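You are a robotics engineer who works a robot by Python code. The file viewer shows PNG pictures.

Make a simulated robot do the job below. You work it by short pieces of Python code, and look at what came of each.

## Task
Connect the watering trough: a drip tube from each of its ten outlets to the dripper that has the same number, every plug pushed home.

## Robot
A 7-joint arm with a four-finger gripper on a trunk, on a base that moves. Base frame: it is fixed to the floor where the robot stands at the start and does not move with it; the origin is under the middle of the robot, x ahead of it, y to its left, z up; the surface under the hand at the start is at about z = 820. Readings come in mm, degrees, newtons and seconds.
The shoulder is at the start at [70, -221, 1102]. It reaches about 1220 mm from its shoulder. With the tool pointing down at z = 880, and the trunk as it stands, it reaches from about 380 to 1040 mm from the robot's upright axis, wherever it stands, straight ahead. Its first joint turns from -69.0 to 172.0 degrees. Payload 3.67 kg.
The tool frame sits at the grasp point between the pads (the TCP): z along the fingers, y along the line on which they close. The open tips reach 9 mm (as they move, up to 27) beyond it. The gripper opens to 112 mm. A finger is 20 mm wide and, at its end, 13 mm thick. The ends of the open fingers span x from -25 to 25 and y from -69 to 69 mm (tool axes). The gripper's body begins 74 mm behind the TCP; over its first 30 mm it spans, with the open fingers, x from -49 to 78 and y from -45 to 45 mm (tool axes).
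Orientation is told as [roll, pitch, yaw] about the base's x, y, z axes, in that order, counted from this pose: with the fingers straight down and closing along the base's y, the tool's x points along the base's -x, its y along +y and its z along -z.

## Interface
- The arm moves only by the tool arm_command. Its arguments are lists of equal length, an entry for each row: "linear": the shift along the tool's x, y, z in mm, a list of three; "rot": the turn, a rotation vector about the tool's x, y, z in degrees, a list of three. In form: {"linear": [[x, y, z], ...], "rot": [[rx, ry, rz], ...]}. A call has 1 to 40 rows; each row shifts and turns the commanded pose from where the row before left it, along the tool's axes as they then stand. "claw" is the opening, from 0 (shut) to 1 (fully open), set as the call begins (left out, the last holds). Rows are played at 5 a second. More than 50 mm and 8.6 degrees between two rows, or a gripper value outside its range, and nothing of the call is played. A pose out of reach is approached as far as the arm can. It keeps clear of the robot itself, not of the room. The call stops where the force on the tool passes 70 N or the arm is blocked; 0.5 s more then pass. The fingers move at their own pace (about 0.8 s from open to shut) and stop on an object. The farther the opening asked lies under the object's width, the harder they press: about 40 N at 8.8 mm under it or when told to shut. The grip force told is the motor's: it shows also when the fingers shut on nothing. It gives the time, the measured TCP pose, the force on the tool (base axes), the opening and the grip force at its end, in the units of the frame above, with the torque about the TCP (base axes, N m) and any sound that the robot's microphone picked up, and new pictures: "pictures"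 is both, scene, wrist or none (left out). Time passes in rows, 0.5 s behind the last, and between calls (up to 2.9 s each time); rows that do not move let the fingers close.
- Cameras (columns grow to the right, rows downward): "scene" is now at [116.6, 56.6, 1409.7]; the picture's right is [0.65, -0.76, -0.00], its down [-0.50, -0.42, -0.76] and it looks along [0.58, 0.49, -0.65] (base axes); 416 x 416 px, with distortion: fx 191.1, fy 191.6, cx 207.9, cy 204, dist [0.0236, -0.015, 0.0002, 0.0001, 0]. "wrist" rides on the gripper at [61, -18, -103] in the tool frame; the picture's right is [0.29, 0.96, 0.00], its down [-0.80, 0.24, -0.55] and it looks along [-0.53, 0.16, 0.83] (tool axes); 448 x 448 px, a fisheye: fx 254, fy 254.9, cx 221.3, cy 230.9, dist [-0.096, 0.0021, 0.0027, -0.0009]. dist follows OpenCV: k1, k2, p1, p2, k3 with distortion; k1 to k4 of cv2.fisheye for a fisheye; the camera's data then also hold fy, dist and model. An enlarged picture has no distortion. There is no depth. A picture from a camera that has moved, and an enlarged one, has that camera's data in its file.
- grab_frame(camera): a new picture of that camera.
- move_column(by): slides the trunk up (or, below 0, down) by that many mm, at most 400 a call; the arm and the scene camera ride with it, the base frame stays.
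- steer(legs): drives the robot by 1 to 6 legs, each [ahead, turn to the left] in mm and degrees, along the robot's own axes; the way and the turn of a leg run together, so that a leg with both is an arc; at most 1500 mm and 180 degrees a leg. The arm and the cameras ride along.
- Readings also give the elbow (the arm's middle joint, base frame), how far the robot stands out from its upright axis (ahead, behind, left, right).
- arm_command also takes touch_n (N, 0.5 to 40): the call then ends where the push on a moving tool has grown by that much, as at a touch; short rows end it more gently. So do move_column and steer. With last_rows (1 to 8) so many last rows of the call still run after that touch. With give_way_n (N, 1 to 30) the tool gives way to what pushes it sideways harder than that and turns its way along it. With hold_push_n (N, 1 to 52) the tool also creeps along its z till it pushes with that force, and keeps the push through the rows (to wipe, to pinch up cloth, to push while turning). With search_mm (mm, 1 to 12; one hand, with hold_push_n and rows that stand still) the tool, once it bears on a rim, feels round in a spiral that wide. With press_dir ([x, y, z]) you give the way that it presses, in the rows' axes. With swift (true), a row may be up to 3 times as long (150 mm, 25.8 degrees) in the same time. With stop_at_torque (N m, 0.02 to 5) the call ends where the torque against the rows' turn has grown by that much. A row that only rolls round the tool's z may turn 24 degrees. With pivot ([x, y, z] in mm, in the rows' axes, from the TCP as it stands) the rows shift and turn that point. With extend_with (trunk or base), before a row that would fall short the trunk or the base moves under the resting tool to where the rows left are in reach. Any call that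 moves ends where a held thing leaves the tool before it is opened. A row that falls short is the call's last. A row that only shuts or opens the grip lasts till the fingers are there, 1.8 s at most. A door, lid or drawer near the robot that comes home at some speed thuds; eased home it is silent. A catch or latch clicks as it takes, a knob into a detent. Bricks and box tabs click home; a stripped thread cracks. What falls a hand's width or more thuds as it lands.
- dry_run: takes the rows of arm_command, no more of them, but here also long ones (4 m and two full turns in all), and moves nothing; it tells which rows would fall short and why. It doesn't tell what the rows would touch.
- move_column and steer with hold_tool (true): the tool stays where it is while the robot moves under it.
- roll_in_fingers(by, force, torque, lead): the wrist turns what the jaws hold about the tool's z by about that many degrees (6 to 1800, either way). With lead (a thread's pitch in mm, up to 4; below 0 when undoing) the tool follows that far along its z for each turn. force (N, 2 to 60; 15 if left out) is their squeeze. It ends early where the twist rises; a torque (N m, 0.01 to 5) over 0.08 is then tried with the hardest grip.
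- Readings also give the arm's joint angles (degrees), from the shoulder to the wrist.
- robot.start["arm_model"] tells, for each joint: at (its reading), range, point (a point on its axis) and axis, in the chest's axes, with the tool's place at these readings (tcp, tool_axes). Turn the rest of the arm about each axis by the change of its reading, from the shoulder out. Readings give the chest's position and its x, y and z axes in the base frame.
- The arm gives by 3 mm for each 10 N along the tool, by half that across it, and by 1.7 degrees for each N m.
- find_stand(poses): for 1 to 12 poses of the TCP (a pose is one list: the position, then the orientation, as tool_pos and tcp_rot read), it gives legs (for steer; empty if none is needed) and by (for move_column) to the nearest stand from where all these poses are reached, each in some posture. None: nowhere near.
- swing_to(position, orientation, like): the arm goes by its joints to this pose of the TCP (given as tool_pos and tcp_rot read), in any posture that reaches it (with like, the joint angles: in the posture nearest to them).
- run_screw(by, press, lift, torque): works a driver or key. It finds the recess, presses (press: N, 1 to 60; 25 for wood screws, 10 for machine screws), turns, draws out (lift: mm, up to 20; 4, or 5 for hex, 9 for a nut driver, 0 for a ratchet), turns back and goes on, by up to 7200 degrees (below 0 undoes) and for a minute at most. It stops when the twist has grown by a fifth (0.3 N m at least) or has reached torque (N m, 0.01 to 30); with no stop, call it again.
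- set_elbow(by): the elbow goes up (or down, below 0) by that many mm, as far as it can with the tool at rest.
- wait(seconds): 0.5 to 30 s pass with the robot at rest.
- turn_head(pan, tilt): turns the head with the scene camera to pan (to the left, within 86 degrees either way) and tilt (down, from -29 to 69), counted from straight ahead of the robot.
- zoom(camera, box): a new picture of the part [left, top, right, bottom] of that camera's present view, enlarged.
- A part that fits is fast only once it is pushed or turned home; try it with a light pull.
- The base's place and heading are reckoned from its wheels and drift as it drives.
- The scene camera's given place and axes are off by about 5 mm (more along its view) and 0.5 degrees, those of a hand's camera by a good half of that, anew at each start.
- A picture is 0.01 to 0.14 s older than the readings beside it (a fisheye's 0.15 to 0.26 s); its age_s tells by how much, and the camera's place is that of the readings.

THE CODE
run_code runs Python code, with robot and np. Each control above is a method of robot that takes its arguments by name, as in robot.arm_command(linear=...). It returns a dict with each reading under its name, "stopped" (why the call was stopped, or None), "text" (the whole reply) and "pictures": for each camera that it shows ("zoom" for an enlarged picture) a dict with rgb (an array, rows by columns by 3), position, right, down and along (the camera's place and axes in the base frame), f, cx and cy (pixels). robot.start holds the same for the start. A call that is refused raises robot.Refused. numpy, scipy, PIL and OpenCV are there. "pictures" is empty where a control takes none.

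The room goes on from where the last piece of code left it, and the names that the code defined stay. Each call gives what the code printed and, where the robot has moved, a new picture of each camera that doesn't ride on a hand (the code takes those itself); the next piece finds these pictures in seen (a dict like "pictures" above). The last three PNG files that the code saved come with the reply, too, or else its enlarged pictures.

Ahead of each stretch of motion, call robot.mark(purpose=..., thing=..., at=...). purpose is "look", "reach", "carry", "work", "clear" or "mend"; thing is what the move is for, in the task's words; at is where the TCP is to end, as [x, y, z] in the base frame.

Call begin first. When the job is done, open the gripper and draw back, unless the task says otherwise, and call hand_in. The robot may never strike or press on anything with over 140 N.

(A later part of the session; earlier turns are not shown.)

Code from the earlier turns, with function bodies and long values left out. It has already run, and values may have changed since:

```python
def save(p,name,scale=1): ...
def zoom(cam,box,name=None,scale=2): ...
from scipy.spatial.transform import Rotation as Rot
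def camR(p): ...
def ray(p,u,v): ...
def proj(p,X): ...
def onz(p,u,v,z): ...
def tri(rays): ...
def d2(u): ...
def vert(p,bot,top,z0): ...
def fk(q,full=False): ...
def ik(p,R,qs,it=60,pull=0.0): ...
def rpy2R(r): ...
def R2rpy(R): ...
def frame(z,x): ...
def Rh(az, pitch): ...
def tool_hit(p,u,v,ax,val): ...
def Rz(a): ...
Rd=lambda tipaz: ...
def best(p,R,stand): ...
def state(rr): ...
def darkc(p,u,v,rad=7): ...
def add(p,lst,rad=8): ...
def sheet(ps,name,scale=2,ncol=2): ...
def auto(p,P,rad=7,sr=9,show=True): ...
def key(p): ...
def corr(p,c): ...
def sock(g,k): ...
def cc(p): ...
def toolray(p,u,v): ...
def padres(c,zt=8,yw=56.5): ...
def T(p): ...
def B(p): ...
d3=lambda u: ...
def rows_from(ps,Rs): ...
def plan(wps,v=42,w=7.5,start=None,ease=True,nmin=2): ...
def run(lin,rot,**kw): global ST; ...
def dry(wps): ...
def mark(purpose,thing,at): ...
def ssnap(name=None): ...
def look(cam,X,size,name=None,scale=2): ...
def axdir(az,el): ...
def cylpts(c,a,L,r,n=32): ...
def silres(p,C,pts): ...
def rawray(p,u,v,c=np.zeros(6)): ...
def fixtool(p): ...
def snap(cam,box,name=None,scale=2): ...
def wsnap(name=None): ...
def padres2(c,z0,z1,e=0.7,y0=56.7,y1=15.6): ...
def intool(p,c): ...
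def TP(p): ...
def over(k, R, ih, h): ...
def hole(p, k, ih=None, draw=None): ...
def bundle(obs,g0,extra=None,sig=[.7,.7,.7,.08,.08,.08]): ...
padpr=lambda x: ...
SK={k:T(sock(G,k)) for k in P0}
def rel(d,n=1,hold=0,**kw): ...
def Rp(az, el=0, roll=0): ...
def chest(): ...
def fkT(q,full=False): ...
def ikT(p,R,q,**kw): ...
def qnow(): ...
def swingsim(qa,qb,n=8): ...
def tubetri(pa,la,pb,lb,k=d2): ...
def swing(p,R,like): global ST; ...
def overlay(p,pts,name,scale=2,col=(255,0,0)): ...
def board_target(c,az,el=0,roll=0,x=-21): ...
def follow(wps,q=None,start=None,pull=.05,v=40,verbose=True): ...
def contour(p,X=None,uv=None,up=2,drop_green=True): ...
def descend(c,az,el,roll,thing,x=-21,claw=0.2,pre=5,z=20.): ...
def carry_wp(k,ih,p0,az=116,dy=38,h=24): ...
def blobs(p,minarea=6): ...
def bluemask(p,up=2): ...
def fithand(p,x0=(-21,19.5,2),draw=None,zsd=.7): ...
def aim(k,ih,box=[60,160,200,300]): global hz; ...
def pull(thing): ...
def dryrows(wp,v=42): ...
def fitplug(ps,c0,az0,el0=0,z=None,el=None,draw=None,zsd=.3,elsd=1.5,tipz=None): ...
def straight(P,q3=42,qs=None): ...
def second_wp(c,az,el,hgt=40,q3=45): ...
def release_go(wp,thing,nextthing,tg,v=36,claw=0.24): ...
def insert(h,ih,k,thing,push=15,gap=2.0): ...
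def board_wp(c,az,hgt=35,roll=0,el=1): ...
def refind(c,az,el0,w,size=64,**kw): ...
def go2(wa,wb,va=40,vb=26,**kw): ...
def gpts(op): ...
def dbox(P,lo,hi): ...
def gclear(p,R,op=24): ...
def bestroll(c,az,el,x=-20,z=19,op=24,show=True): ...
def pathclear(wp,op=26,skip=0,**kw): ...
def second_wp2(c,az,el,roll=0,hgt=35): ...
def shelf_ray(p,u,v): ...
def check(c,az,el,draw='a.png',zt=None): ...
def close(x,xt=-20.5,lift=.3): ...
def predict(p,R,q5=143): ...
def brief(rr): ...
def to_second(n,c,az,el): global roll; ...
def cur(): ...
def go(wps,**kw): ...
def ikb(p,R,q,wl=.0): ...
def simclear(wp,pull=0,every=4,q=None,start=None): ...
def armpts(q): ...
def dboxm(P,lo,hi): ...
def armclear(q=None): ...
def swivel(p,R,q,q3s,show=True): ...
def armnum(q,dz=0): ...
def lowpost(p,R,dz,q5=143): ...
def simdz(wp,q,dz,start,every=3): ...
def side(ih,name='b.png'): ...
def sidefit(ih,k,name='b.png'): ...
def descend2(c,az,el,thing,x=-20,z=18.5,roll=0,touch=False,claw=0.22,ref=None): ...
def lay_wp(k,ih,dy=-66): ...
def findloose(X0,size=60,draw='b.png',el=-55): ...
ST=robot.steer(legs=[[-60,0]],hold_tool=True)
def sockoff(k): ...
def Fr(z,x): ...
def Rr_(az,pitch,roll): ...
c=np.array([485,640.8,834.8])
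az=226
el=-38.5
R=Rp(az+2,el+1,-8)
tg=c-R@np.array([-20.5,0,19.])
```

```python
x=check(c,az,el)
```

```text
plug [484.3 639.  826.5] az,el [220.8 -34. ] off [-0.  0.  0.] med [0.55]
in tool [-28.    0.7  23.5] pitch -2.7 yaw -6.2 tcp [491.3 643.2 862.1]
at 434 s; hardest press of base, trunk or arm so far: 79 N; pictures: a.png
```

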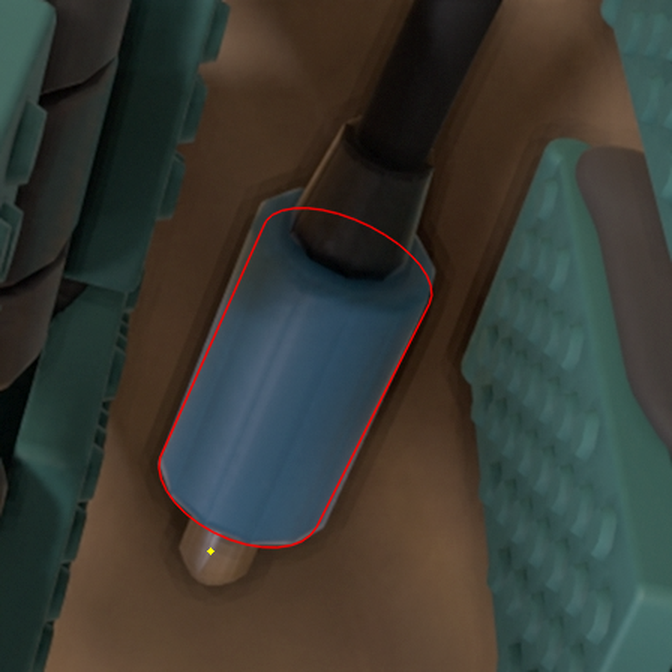

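```python
h=snap('wrist',[175,200,255,280]);h['rgb']=np.clip(h['rgb'].astype(float)*[1.5,1.6,1.75],0,255).astype(np.uint8);tp,tR=TP(h)
c2,az2,el2=fitplug([h],c,az,el,draw='a.png');print(intool(h,c2),tR.T@axdir(az2,el2))
```

```text
plug [484.4 639.3 835.3] az,el [222.9 -38.3] off [-0.   0.   0.1] med [0.3]
[-22.4  -0.4  16.8] [-1.  -0.1  0. ]
at 434 s; hardest press of base, trunk or arm so far: 79 N; pictures: a.png
```

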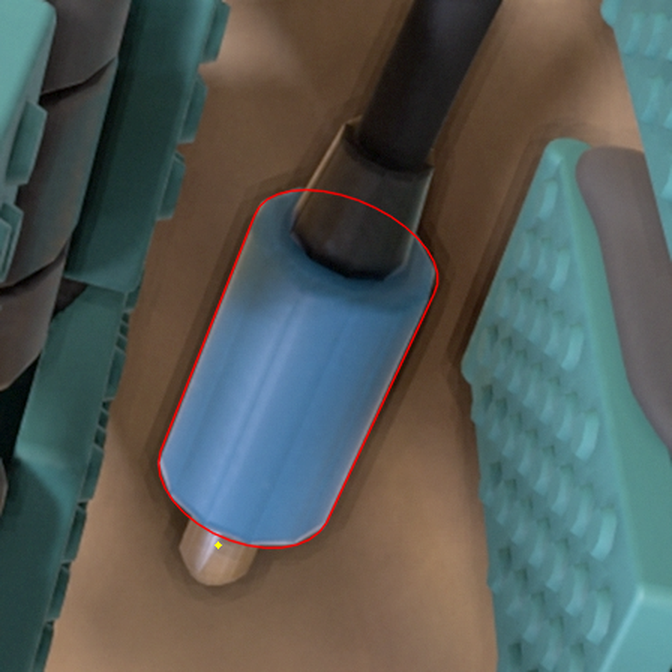

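```python
close(np.array([-23.1,-.2,18]),xt=-20.8,lift=.3)
ih=np.array([-20.8,18.5,0.]);p0,Rr=cur();Ro=Rh(116,ih[2]);hvo=over('o7',Ro,ih,24)-Ro[:,1]*2.0
wp=[(p0+[0,0,45],Rh(68,46)),((525,665,1010),Rh(90,30)),((590,725,1135),Rh(108,14)),((670,750,1120),Rh(115,4)),(hvo+[-4,-2,30],Ro),(hvo,Ro)]
dryrows(wp);cl=pathclear(wp,op=13,skip=3);q=simclear(wp,every=3)
```

```text
t=434.3 pos=[488.5 643.1 861. ] F=[-0.3  0.7  0.8] w=24.9 q=[125, 31, 13, 134, 162, -26, -43] stop=
    ['stops so far: 2']
t=435.1 pos=[488.2 641.  861.6] F=[ 0.1 -0.2 -0.7] w=12.9 q=[125, 31, 13, 134, 162, -26, -43] stop=
    ['mean force: [-0.39, -0.29, -0.01]', 'stops so far: 2']
18 every row is in reach
path clearance bench,trough,drippers [22.  17.7 48.8] [ 0  0 12] 46
[125, 31, 12, 135, 160, -26, -43] 0 elbow [ 447.  291. 1461.] wrist [ 422.  519. 1038.] axis to manifold,drippers,bench,shelf [287. 223. 208. 163.]
[128, 35, 12, 135, 149, -22, -46] 0 elbow [ 426.  256. 1471.] wrist [ 428.  504. 1057.] axis to manifold,drippers,bench,shelf [294. 236. 227. 183.]
[129, 47, 17, 134, 138, -10, -48] 0 elbow [ 387.  166. 1435.] wrist [ 449.  484. 1079.] axis to manifold,drippers,bench,shelf [293. 246. 249. 226.]
[120, 62, 37, 129, 136, 10, -57] 0 elbow [ 346.   80. 1338.] wrist [ 492.  474. 1103.] axis to manifold,drippers,bench,shelf [279. 248. 273. 301.]
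[107, 66, 58, 123, 149, 25, -72] 0 elbow [ 341.   65. 1283.] wrist [ 543.  476. 1133.] axis to manifold,drippers,bench,shelf [267. 256. 303. 327.]
[101, 63, 70, 118, 159, 35, -78] 0 elbow [ 361.   80. 1269.] wrist [ 591.  493. 1174.] axis to manifold,drippers,bench,shelf [271. 279. 344. 299.]
[90, 58, 85, 108, 164, 46, -83] 0 elbow [ 399.  116. 1230.] wrist [ 657.  521. 1188.] axis to manifold,drippers,bench,shelf [259. 283. 358. 285.]
[77, 50, 100, 93, 164, 59, -86] 0 elbow [ 437.  174. 1153.] wrist [ 744.  545. 1149.] axis to manifold,drippers,bench,shelf [214. 267. 317. 330.]
[69, 44, 106, 83, 163, 67, -90] 0 elbow [ 450.  216. 1096.] wrist [ 791.  555. 1080.] axis to manifold,drippers,bench,shelf [157. 230. 250. 393.]
[63, 40, 109, 77, 161, 70, -94] 0 elbow [ 447.  242. 1051.] wrist [ 806.  560. 1008.] axis to manifold,drippers,bench,shelf [109. 194. 178. 449.]
[62, 40, 110, 76, 160, 71, -94] 0 elbow [ 446.  244. 1044.] wrist [ 807.  560. 1001.] axis to manifold,drippers,bench,shelf [105. 190. 171. 456.]
at 435 s; hardest press of base, trunk or arm so far: 79 N; pictures: scene
```

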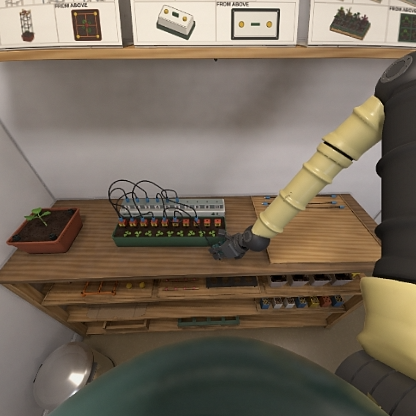

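```python
mark('carry','drip tube 7 to outlet 7',hvo);go(wp,v=30,w=6.5);armclear()
```

```text
t=439.7 pos=[ 710.   761.8 1000.9] F=[-0.6  0.1 -0.2] w=12.9 q=[58, 38, 117, 76, 155, 72, -90] stop=
    ['stops so far: 2']
elbow [ 439.  253. 1018.] wrist [ 807.  564. 1003.] axis to manifold,drippers,bench,shelf [102. 184. 172. 470.]
at 440 s; hardest press of base, trunk or arm so far: 79 N; pictures: scene
```

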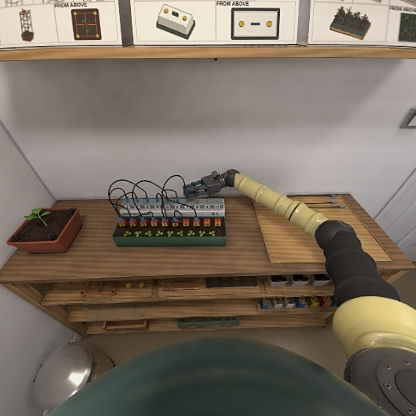

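```python
ih,hl,w,g=aim('o7',ih,[110,150,250,290]);ih=sidefit(ih,'o7')
```

```text
in hand x,z,pitch,y [-20.1  18.5  -0.1   0.7] med 0.57 74
hole o7 off [0.77, -6.54] r 3.45 n 41 score 1683 in tool [-55.3  -1.7  10.9]
off [-0.9 -0. ] [[19.0, -8.249129856594664, 0.3633683749923088], [21.0, 5.199109942136829, 0.4495706412904151], [23.0, 19.700159396747154, 0.43549326152809764], [25.0, 33.196085334222516, 1.2108221038574793]] z 20.2
in hand x,z,pitch,y [-21.6  20.2  -0.2   1.3] med 0.62 78
at 440 s; hardest press of base, trunk or arm so far: 79 N; pictures: a.png, c.png, b.png
```

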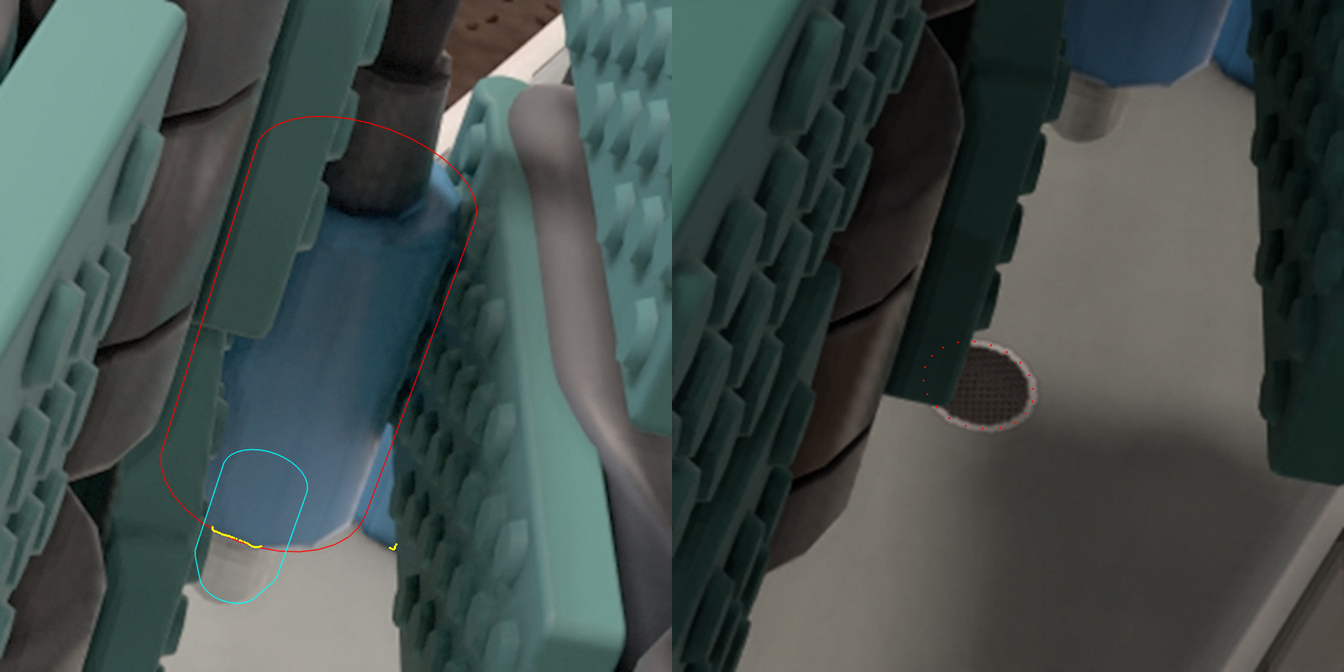

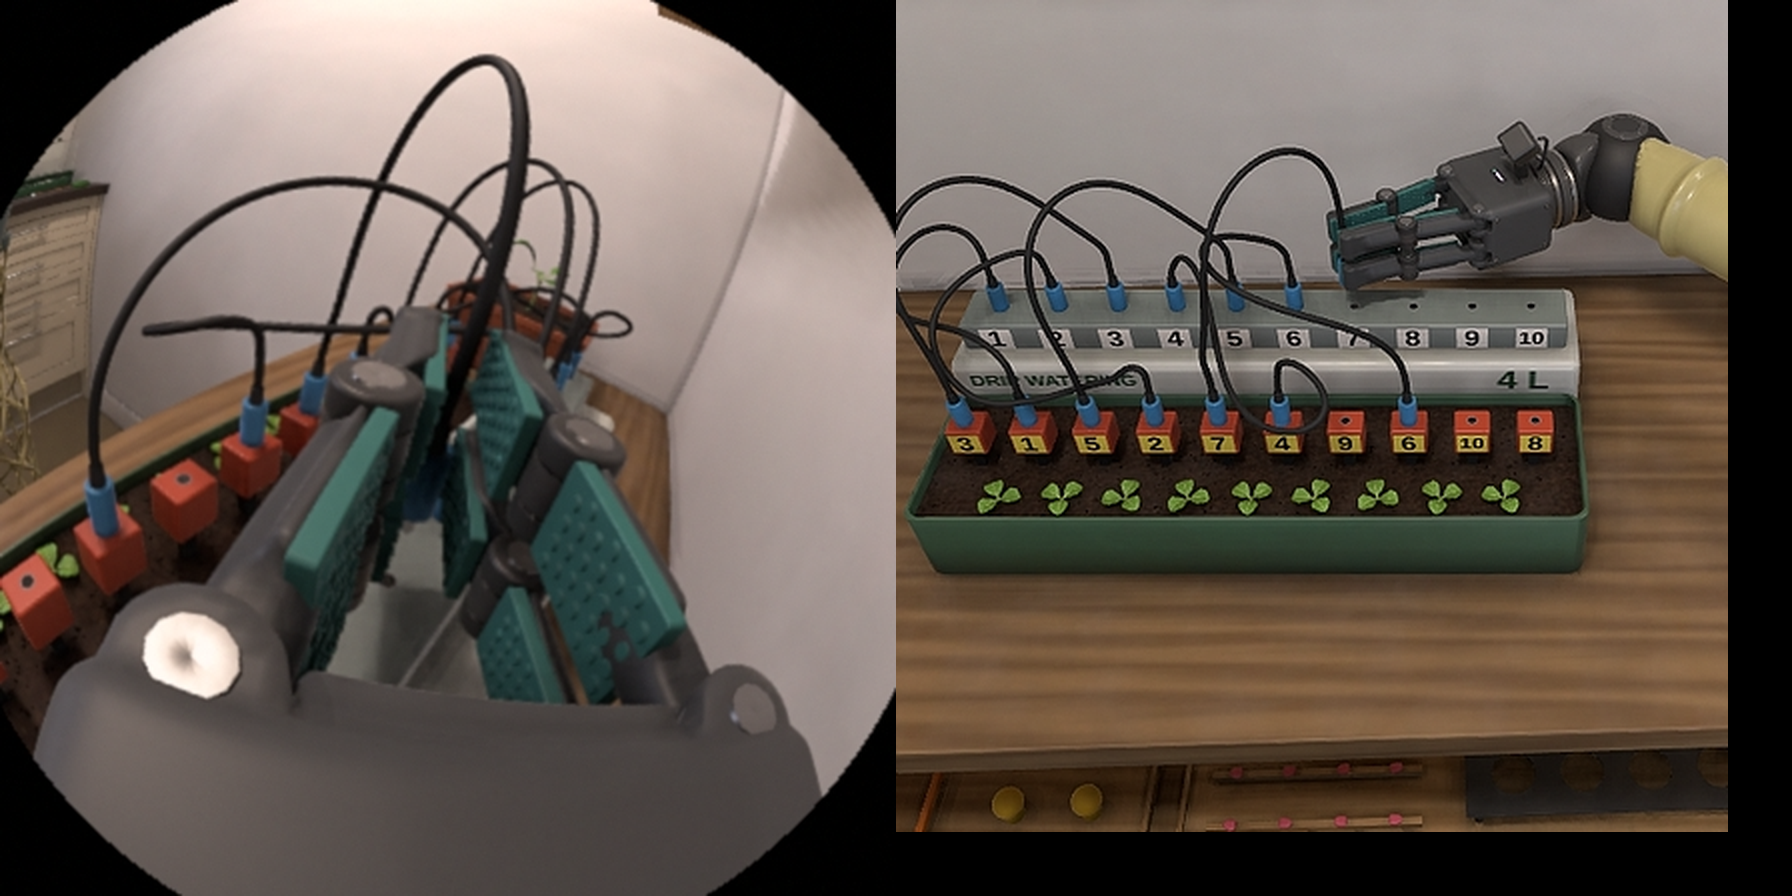

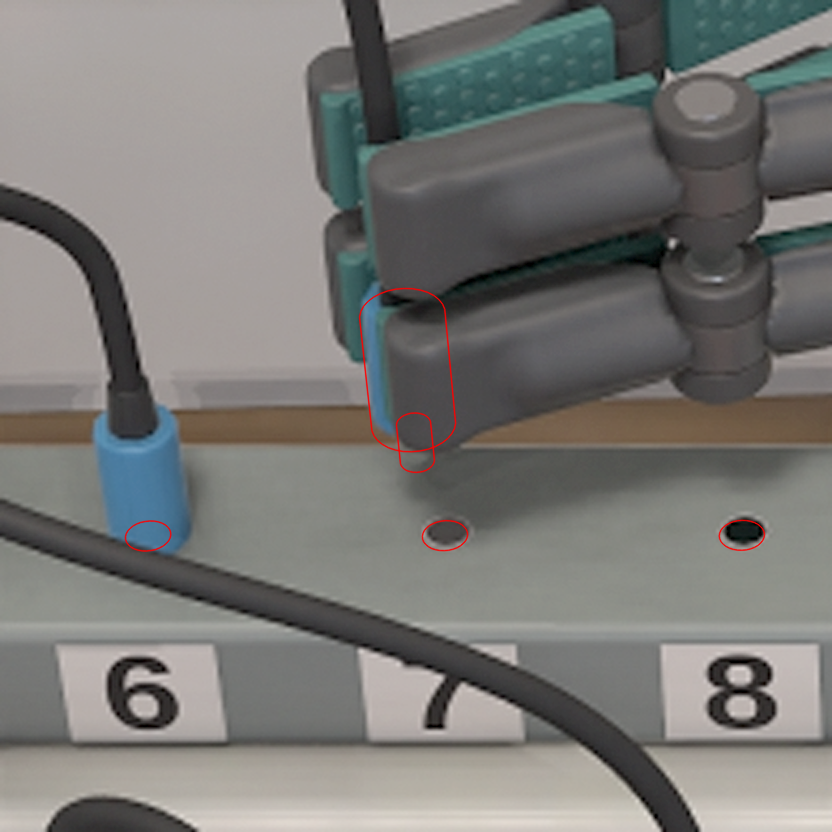

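```python
mark('work','drip tube 7 plug into outlet 7',cur()[0]+cur()[1]@np.array([-28,-1.2,-3.7]))
run([[-5,-.7,-2.2],[-6,-.5,-1.5],[-4,0,0]],[[0,0,0]]*3)
```

```text
t=440.7 pos=[710.2 758.5 986.4] F=[1.  0.7 1. ] w=12.9 q=[57, 38, 117, 76, 154, 73, -92] stop=
    ['stops so far: 2']
at 441 s; hardest press of base, trunk or arm so far: 79 N; pictures: scene
```

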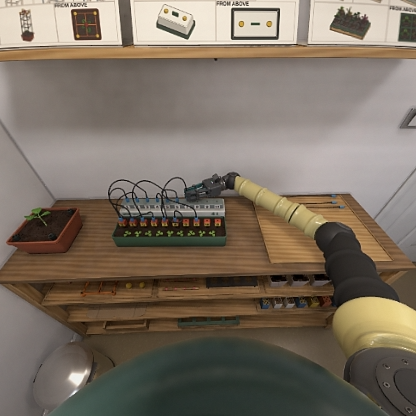

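```python
hh=snap('wrist',[175,220,235,280]);g=look('scene',SK['o7']+[0,0,12],14);sheet([hh,g],'a.png');c5,rad=hole(hh,'o7')
```

```text
hole o7 off [2.79, -3.43] r 3.59 n 35 score 1357 in tool [-39.8   0.9  17.3]
at 441 s; hardest press of base, trunk or arm so far: 79 N; pictures: a.png
```

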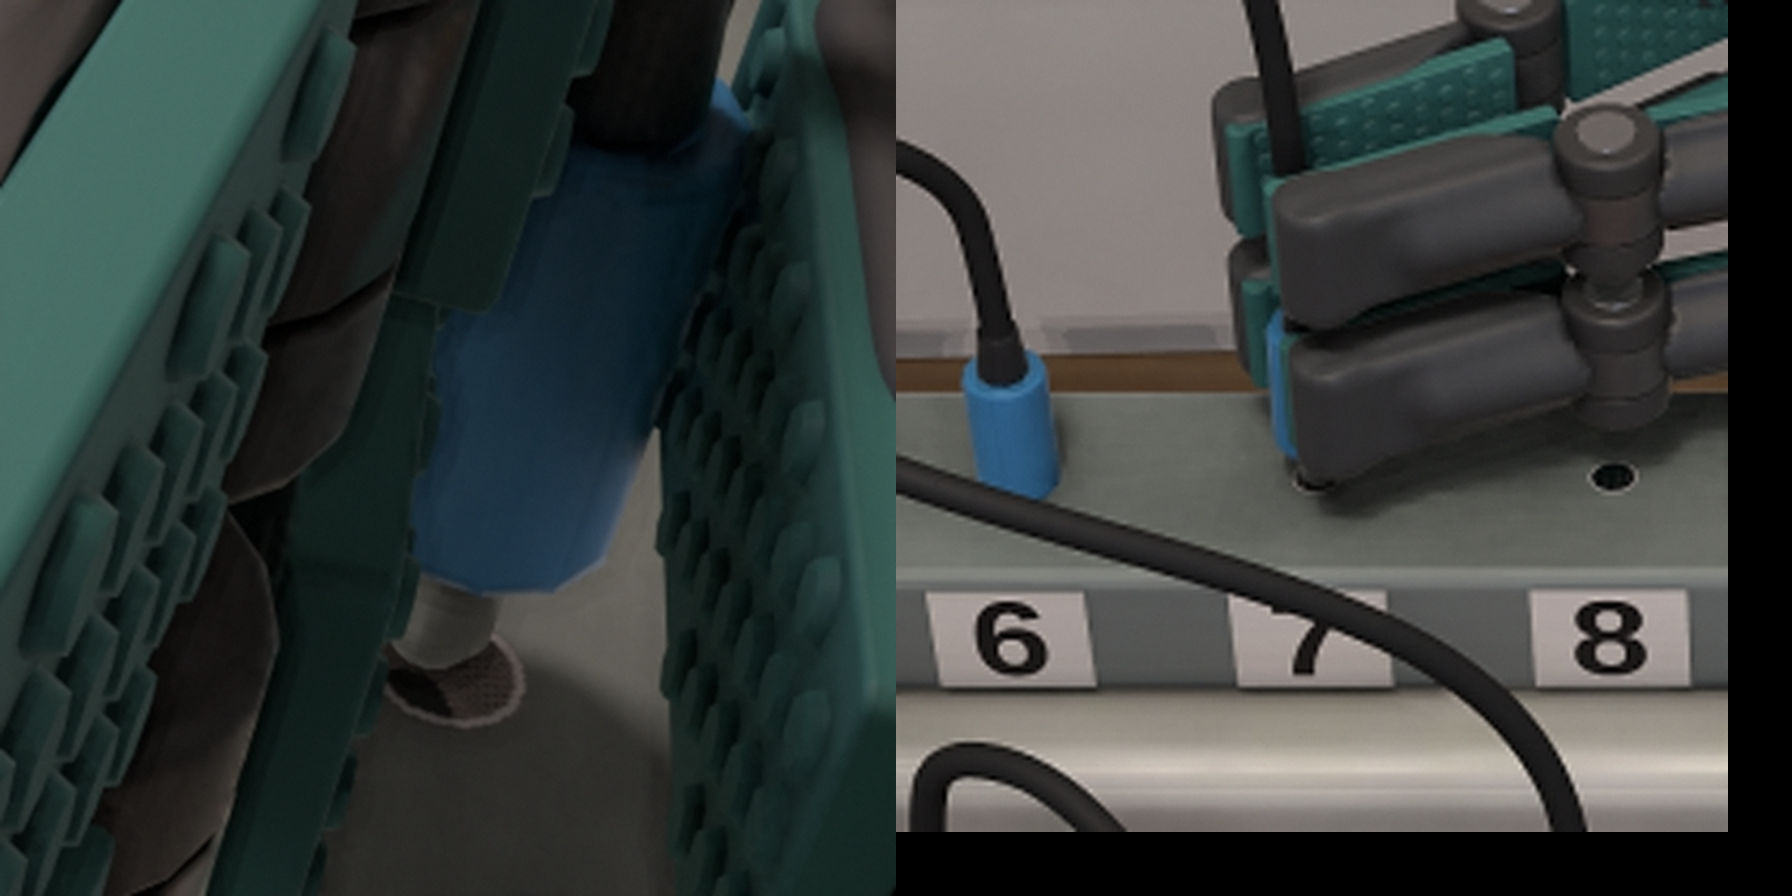

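```python
dn=cur()[1].T@np.array([0,0,-1.])
run([[-.3,1.1,.1]]+[(dn*1.4).tolist()]*13,[[0,0,0]]*14,touch_n=15)
if 'snap' in ST['text']: pull('drip tube 7 plug in outlet 7')
armclear()
```

```text
t=444.0 pos=[710.3 758.8 977.5] F=[-3.   0.7  2.6] w=12.9 q=[57, 38, 117, 75, 155, 73, -92] stop=stopped in row 14: the force on the tool changed by as much as
    ['heard: snap', 'stops so far: 2']
t=445.3 pos=[710.3 758.8 977.6] F=[-1.2  0.9  0.7] w=12.9 q=[57, 38, 117, 75, 154, 73, -92] stop=stopped in row 3: the force on the tool changed by as much as 
    ['stops so far: 2']
elbow [ 437.  256. 1008.] wrist [809. 560. 977.] axis to manifold,drippers,bench,shelf [ 95. 178. 147. 488.]
at 445 s; hardest press of base, trunk or arm so far: 79 N; pictures: scene
```

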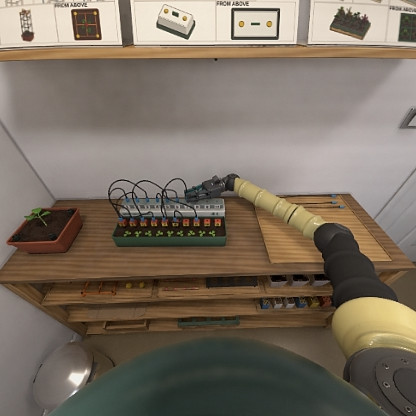

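```python
c=np.array([784.6,344.5,835.5]);az=89
p0,Rr,R,tg,hv,xa,a0=board_wp(c,az,el=2)
wp=[(p0-Rr[:,2]*35+[0,0,3],Rr),(p0-Rr[:,2]*85+[-20,0,45],Rh(108,16)),((730,560,1030),Rh(65,52)),((750,430,990),Rh(-10,76)),(hv+[-5,20,30],Rh(-72,86)),(hv,R)]
dryrows(wp);pathclear(wp,skip=3);q=simclear(wp,every=4)
```

```text
35 every row is in reach
path clearance bench,trough,drippers [43.4 72.  73.9] [80  0  0] 81
[56, 38, 118, 74, 154, 74, -92] 0 elbow [ 435.  254. 1008.] wrist [814. 550. 978.] axis to manifold,drippers,bench,shelf [105. 187. 148. 487.]
[60, 45, 118, 81, 147, 70, -84] 0 elbow [ 424.  198. 1051.] wrist [ 805.  492. 1053.] axis to manifold,drippers,bench,shelf [176. 251. 208. 427.]
[64, 53, 114, 89, 137, 60, -71] 0 elbow [ 403.  145. 1097.] wrist [ 769.  458. 1109.] axis to manifold,drippers,bench,shelf [226. 287. 257. 371.]
[70, 59, 108, 97, 126, 53, -54] 0 elbow [ 380.  106. 1138.] wrist [ 730.  436. 1147.] axis to manifold,drippers,bench,shelf [266. 309. 302. 333.]
[76, 63, 103, 102, 110, 51, -33] 0 elbow [ 363.   82. 1174.] wrist [ 696.  430. 1181.] axis to manifold,drippers,bench,shelf [296. 328. 340. 299.]
[81, 65, 99, 107, 94, 55, -12] 0 elbow [ 355.   72. 1196.] wrist [ 670.  435. 1206.] axis to manifold,drippers,bench,shelf [313. 339. 363. 274.]
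[83, 66, 97, 108, 86, 58, 7] 0 elbow [ 347.   65. 1204.] wrist [ 659.  432. 1213.] axis to manifold,drippers,bench,shelf [321. 346. 372. 267.]
[84, 66, 96, 109, 81, 64, 24] 0 elbow [ 346.   64. 1208.] wrist [ 656.  433. 1215.] axis to manifold,drippers,bench,shelf [323. 347. 377. 265.]
[85, 66, 95, 108, 77, 70, 39] 0 elbow [ 352.   69. 1211.] wrist [ 663.  436. 1214.] axis to manifold,drippers,bench,shelf [320. 345. 379. 266.]
[85, 64, 94, 105, 75, 77, 52] 0 elbow [ 361.   77. 1212.] wrist [ 679.  439. 1210.] axis to manifold,drippers,bench,shelf [315. 343. 380. 270.]
[85, 63, 93, 102, 76, 83, 65] 0 elbow [ 370.   86. 1211.] wrist [ 700.  436. 1203.] axis to manifold,drippers,bench,shelf [310. 343. 373. 275.]
[84, 63, 93, 99, 77, 85, 77] 0 elbow [ 370.   86. 1206.] wrist [ 718.  418. 1191.] axis to manifold,drippers,bench,shelf [311. 348. 361. 286.]
[83, 62, 93, 95, 78, 86, 89] 0 elbow [ 372.   87. 1200.] wrist [ 739.  397. 1175.] axis to manifold,drippers,bench,shelf [313. 356. 345. 298.]
[82, 62, 93, 91, 80, 86, 101] 0 elbow [ 374.   90. 1193.] wrist [ 760.  375. 1156.] axis to manifold,drippers,bench,shelf [317. 366. 326. 311.]
[80, 62, 94, 87, 83, 86, 113] 0 elbow [ 373.   91. 1185.] wrist [ 777.  349. 1136.] axis to manifold,drippers,bench,shelf [327. 379. 306. 326.]
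[77, 63, 95, 84, 86, 82, 123] 0 elbow [ 366.   85. 1175.] wrist [ 784.  316. 1113.] axis to manifold,drippers,bench,shelf [342. 394. 283. 343.]
[77, 63, 95, 84, 87, 82, 124] 0 elbow [ 365.   85. 1174.] wrist [ 784.  314. 1111.] axis to manifold,drippers,bench,shelf [343. 395. 281. 344.]
at 445 s; hardest press of base, trunk or arm so far: 79 N; pictures: scene
```

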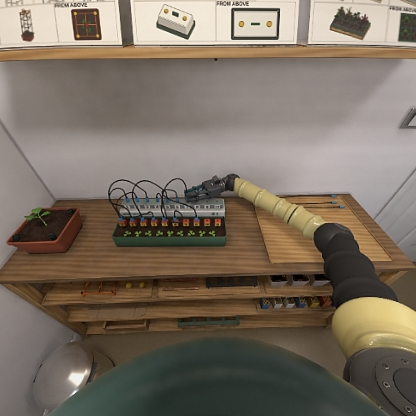

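```python
release_go(wp,'drip tube 7 plug in outlet 7','drip tube 8, dripper plug',tg,v=44);armclear()
```

```text
t=445.8 pos=[711.6 758.  976.2] F=[ 0.4 -0.8 -0.6] w=27.4 q=[57, 38, 117, 75, 154, 73, -92] stop=
    ['mean force: [-0.63, 0.33, -0.2]', 'stops so far: 2']
t=453.0 pos=[784.7 320.3 892. ] F=[ 0.4 -0.7  0.2] w=27.4 q=[82, 63, 88, 84, 89, 79, 124] stop=
    ['stops so far: 2']
elbow [ 368.   85. 1195.] wrist [ 784.  313. 1112.] axis to manifold,drippers,bench,shelf [345. 396. 282. 332.]
at 453 s; hardest press of base, trunk or arm so far: 79 N; pictures: scene
```

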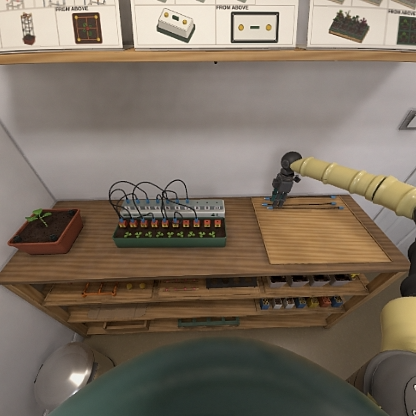

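```python
w=wsnap();g=snap('scene',[105,160,235,270]);sheet([w,g],'b.png');c,az,el=refind(c,az,0,w,z=835.5,zsd=1,el=-1,elsd=3)
for uv,ar in blobs(w,10): print(uv.round(),ar,T(onz(cc(w),*uv,c[2])))
```

```text
plug [785.2 342.8 835.3] az,el [89.9  1.6] off [-0.  0. -0.] med [0.3]
in tool [-20.   -0.   56.5] tcp [784.7 321.  891.1]
[111. 183.] 457.5 [860.8 341.6 835.3]
[212. 208.] 520.25 [785.9 343.5 835.3]
at 453 s; hardest press of base, trunk or arm so far: 79 N; pictures: b.png, a.png
```

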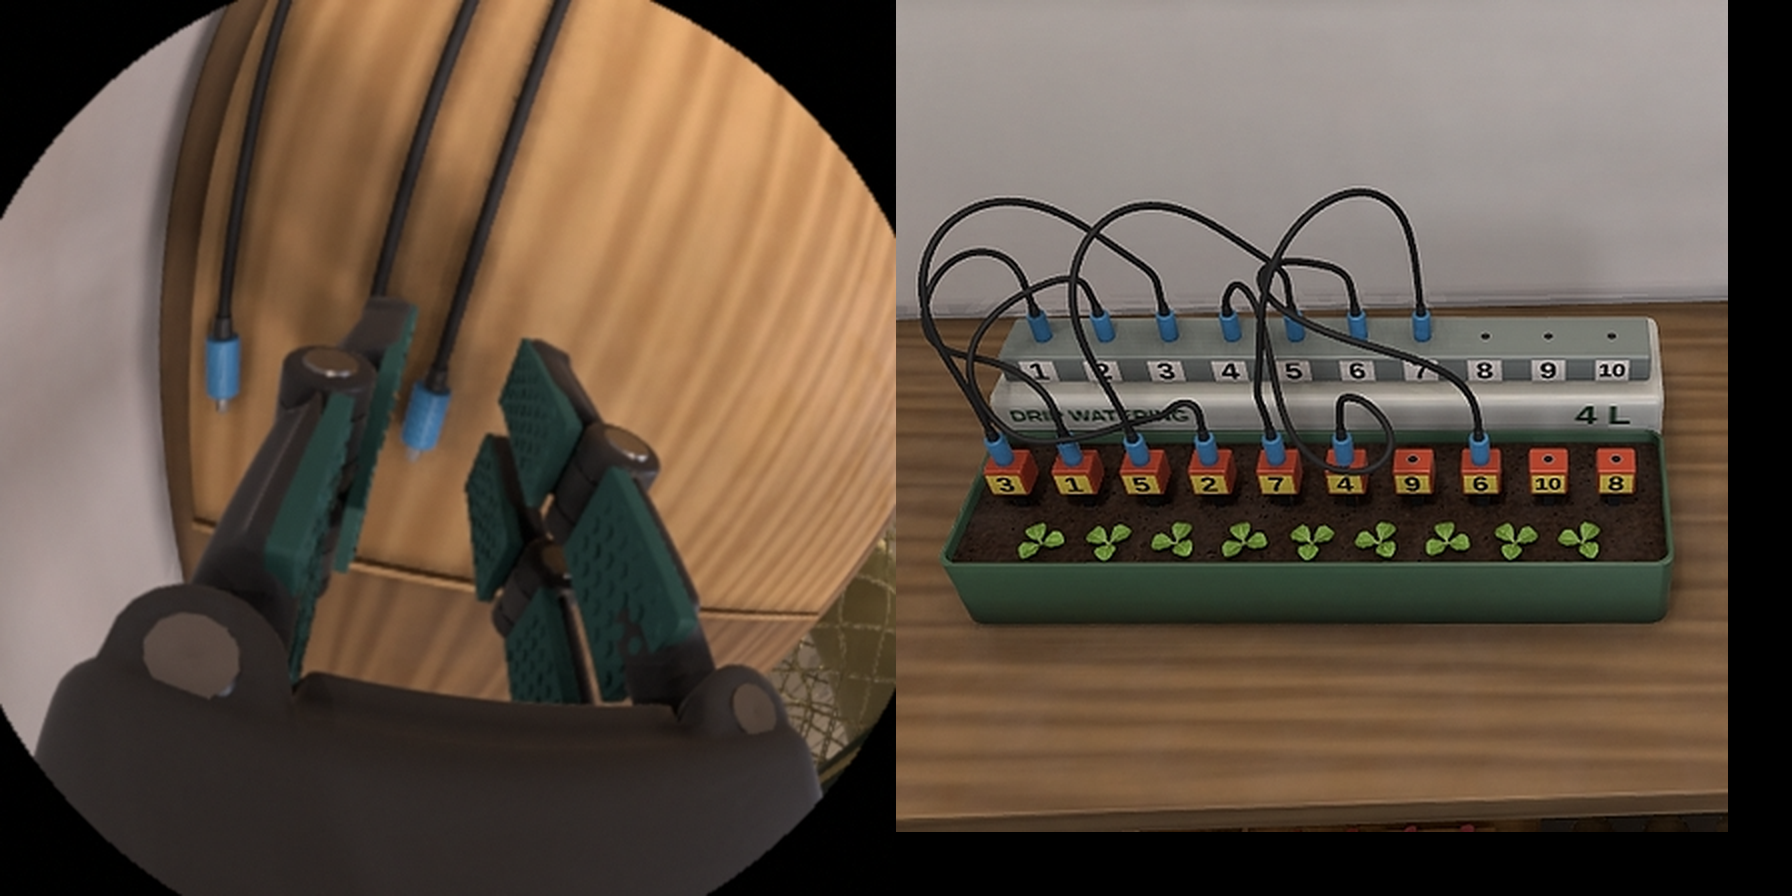

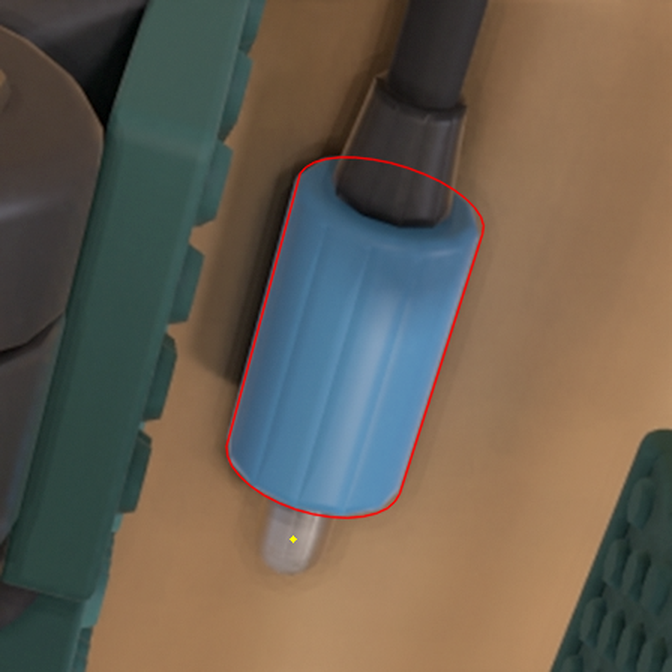

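```python
print([T(onz(cc(w),u,v,z_)) for u,v,z_ in ((190,146,832),(197,115,832),(80.5,170,820),(84,100,820))])
descend2(c+[-2,0,0],az,2,'drip tube 8, dripper plug',x=-20.5,z=20,touch=True,claw=.19,ref=TP(w))
```

```text
[array([810.4, 304.8, 832. ]), array([811.1, 283.6, 832. ]), array([897. , 343.8, 820. ]), array([900.2, 285. , 820. ])]
t=454.3 pos=[781.8 322.3 860.9] F=[-0.8  0.4  0.2] w=21.2 q=[80, 62, 87, 83, 88, 77, 123] stop=
    ['stops so far: 2']
t=455.8 pos=[782.4 321.7 855.5] F=[-0.5  0.7  2.1] w=21.2 q=[80, 62, 87, 83, 88, 76, 123] stop=stopped in row 5: the force on the tool changed by as much as 
    ['stops so far: 2']
at 456 s; hardest press of base, trunk or arm so far: 79 N; pictures: scene
```

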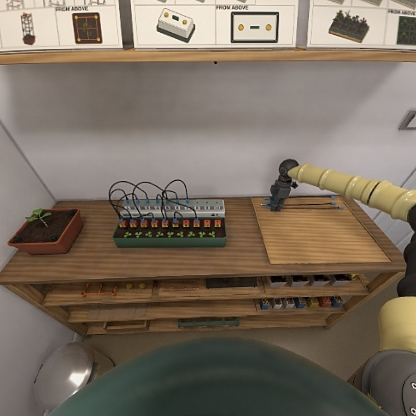

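```python
x=check(c,az,0);w=wsnap('b.png')
```

```text
plug [786.1 342.3 838.3] az,el [91.8 -5.5] off [0. 0. 0.] med [0.33]
in tool [-18.9  -1.6  17.5] pitch 7.4 yaw 2.0 tcp [784.4 322.8 855.2]
at 456 s; hardest press of base, trunk or arm so far: 79 N; pictures: a.png, b.png
```

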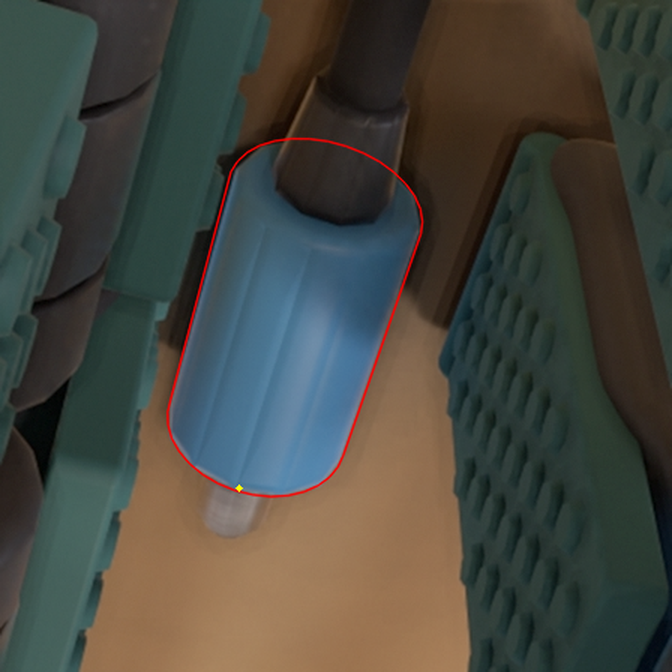

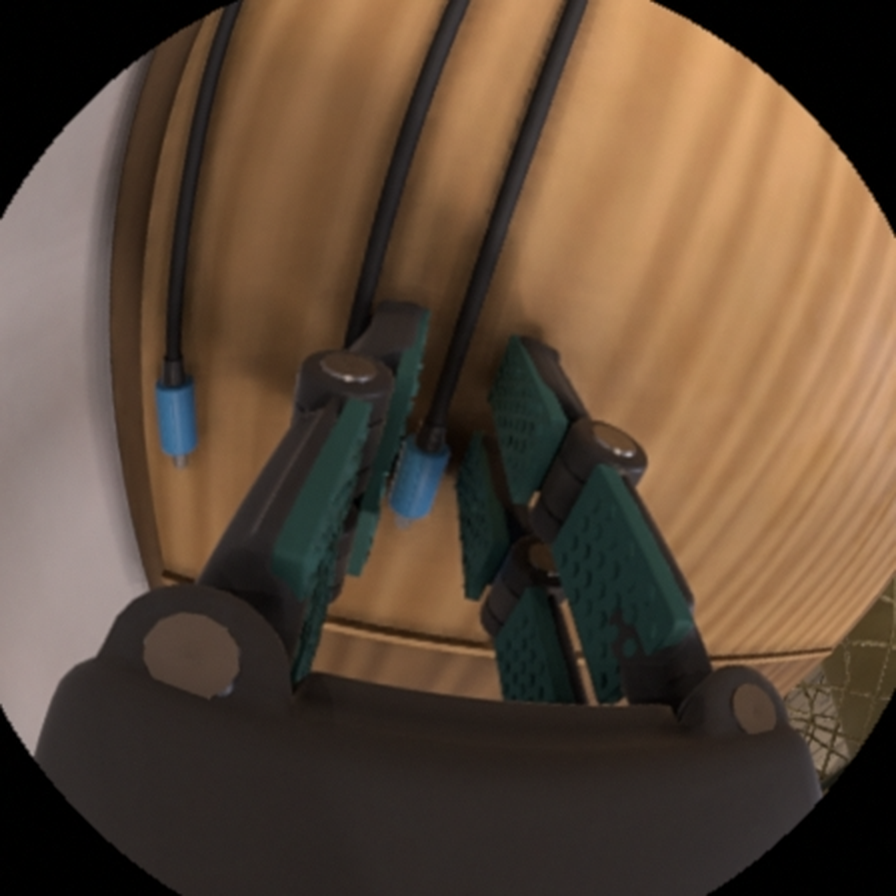

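```python
close(np.array([-20.5,-1.0,20.5]),lift=0)
ih=np.array([-20.5,20.8,2.5]);p0,Rr=cur();R=Rh(14,ih[2]);hv=over('d10',R,ih,24)
wp=[(p0+[-3,5,35],None),((725,410,945),Rh(-78,80)),((615,540,995),Rh(-42,60)),((560,625,1005),Rh(0,24)),(hv+[-10,-1,10],Rh(12,6)),(hv,R)]
dryrows(wp+[(hv+[0,0,-30],R)]);cl=pathclear(wp,op=13,skip=3);q=simclear(wp,every=4)
```

```text
t=456.8 pos=[782.2 321.3 855.2] F=[-0.6  0.1 -0.1] w=12.7 q=[80, 62, 86, 83, 88, 76, 123] stop=
    ['mean force: [-0.07, 0.3, 0.47]', 'stops so far: 2']
23 every row is in reach
path clearance bench,trough,drippers [38.6 61.6  7.5] [ 0 53 53] 54
[81, 62, 87, 83, 89, 77, 123] 0 elbow [ 370.   87. 1189.] wrist [ 782.  315. 1089.] axis to manifold,drippers,bench,shelf [332. 384. 259. 346.]
[86, 62, 86, 94, 83, 86, 127] 0 elbow [ 377.   92. 1214.] wrist [ 745.  396. 1150.] axis to manifold,drippers,bench,shelf [296. 342. 320. 307.]
[89, 59, 84, 105, 76, 92, 129] 0 elbow [ 393.  107. 1228.] wrist [ 678.  491. 1175.] axis to manifold,drippers,bench,shelf [258. 287. 345. 292.]
[92, 57, 82, 115, 70, 96, 127] 0 elbow [ 409.  124. 1241.] wrist [ 601.  562. 1188.] axis to manifold,drippers,bench,shelf [258. 268. 358. 291.]
[94, 53, 79, 123, 63, 99, 124] 0 elbow [ 428.  148. 1255.] wrist [ 534.  613. 1187.] axis to manifold,drippers,bench,shelf [281. 266. 357. 289.]
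[96, 51, 74, 130, 50, 99, 123] 0 elbow [ 440.  165. 1262.] wrist [ 465.  637. 1169.] axis to manifold,drippers,bench,shelf [308. 271. 339. 278.]
[97, 49, 69, 136, 36, 99, 121] 0 elbow [ 451.  182. 1267.] wrist [ 407.  645. 1143.] axis to manifold,drippers,bench,shelf [335. 281. 313. 269.]
[98, 47, 62, 140, 19, 98, 118] 0 elbow [ 455.  189. 1270.] wrist [ 367.  635. 1110.] axis to manifold,drippers,bench,shelf [349. 286. 280. 267.]
[97, 48, 54, 141, -1, 95, 116] 0 elbow [ 451.  182. 1262.] wrist [ 351.  610. 1065.] axis to manifold,drippers,bench,shelf [345. 274. 235. 280.]
[95, 49, 47, 137, -24, 91, 118] 0 elbow [ 447.  175. 1242.] wrist [363. 582. 999.] axis to manifold,drippers,bench,shelf [319. 237. 169. 302.]
[95, 49, 47, 136, -26, 90, 119] 0 elbow [ 448.  175. 1239.] wrist [367. 580. 991.] axis to manifold,drippers,bench,shelf [314. 232. 161. 304.]
at 457 s; hardest press of base, trunk or arm so far: 79 N; pictures: scene
```

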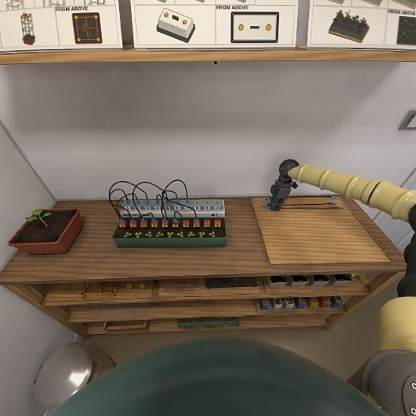

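```python
mark('carry','drip tube 8 to dripper 8',hv);go(wp,v=32);armclear()
```

```text
t=462.0 pos=[581.4 634.3 982.7] F=[0.8 0.4 0.4] w=12.7 q=[92, 50, 49, 136, -27, 89, 117] stop=
    ['stops so far: 2']
elbow [ 440.  167. 1227.] wrist [366. 581. 994.] axis to manifold,drippers,bench,shelf [316. 234. 164. 319.]
at 462 s; hardest press of base, trunk or arm so far: 79 N; pictures: scene
```

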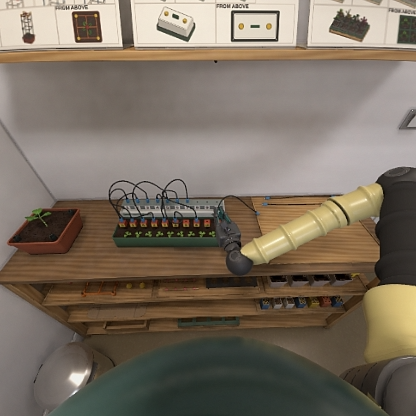

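```python
ih,hl,w,g=aim('d10',ih,[170,150,320,300])
```

```text
in hand x,z,pitch,y [-21.1  20.8   2.5  -0.3] med 0.67 56
hole d10 off [-1.28, -0.77] r 3.52 n 43 score 1703 in tool [-54.7   0.8  21.1]
at 462 s; hardest press of base, trunk or arm so far: 79 N; pictures: a.png, c.png
```

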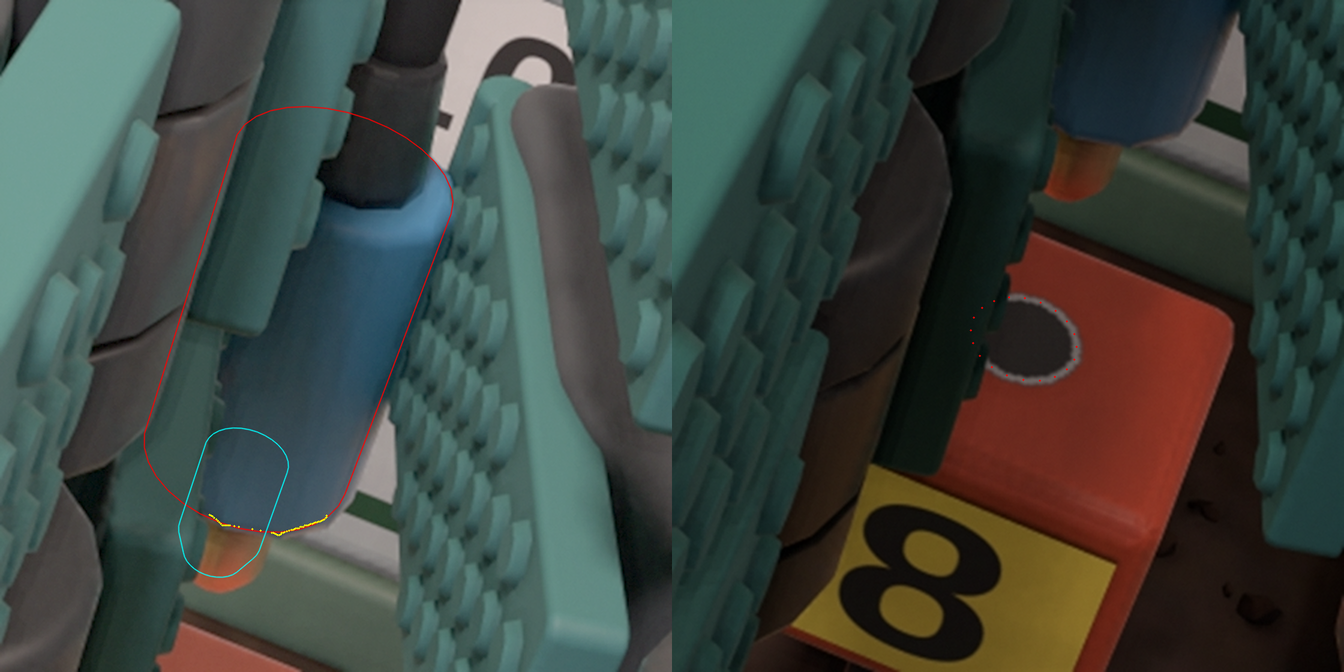

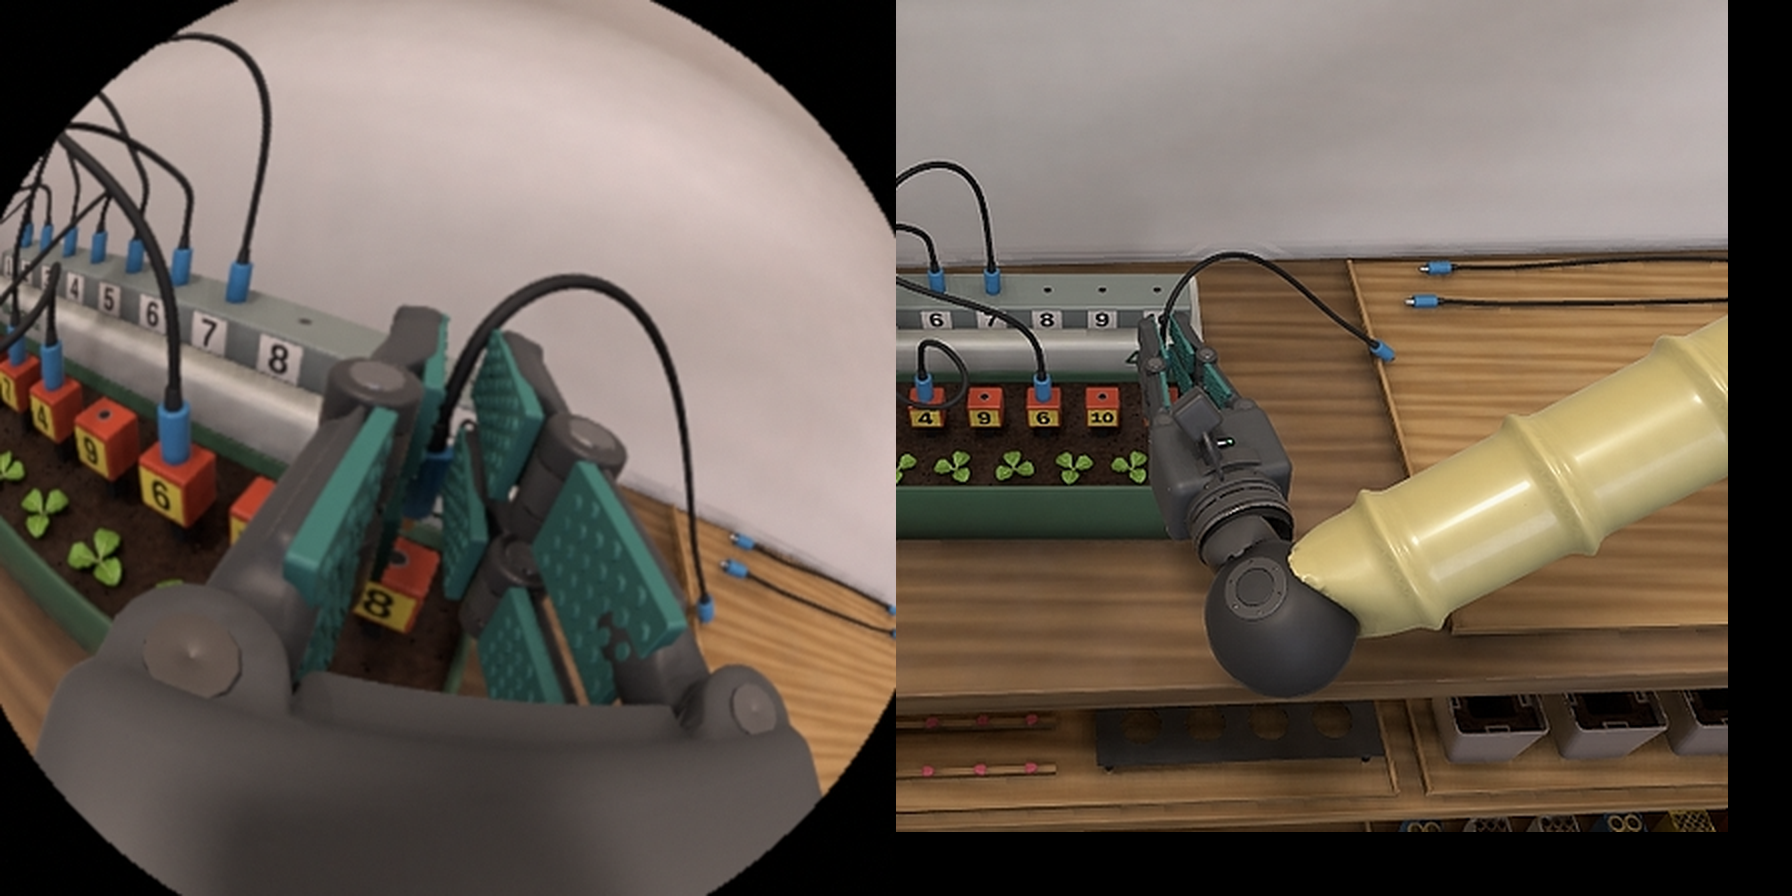

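```python
ih=np.array([-21.1,20.8,.8,-.3]);print(insert(hl+[-.6,.3,.6],ih,'d10','drip tube 8 plug into dripper 8'));armclear()
```

```text
move [-12.8   1.1   0.6]
t=466.1 pos=[581.  633.4 959. ] F=[-2.4 -2.8  0.3] w=12.7 q=[90, 49, 49, 134, -29, 90, 118] stop=stopped in row 18: the force on the tool changed by as much as
    ['heard: snap', 'stops so far: 2']
shoulder over socket [-1.2 -0.6  0.8]
t=467.4 pos=[581.1 633.4 959.2] F=[-1.1 -1.7  0.8] w=12.7 q=[90, 49, 49, 134, -28, 90, 118] stop=stopped in row 3: the force on the tool changed by as much as 
    ['stops so far: 2']
True
elbow [ 444.  173. 1213.] wrist [365. 581. 970.] axis to manifold,drippers,bench,shelf [313. 228. 140. 329.]
at 467 s; hardest press of base, trunk or arm so far: 79 N; pictures: scene
```

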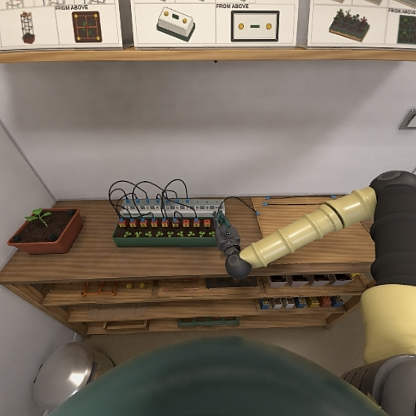

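```python
g=look('scene',np.array([725,410,845.]),22);uv=max(blobs(g,60),key=lambda b:b[1])[0];X=T(onz(cc(g),*uv,845));print(X)
h=look('wrist',X,40);c,az,el=fitplug([g,h],X,270,-45,draw='a.png')
```

```text
[799.4 373.1 845. ]
plug [805.6 371.4 837.5] az,el [272.3  -1.3] off [-1.4  4.   1.3  0.  -0.   0.7] med [0.12, 0.25]
at 467 s; hardest press of base, trunk or arm so far: 79 N; pictures: a.png
```

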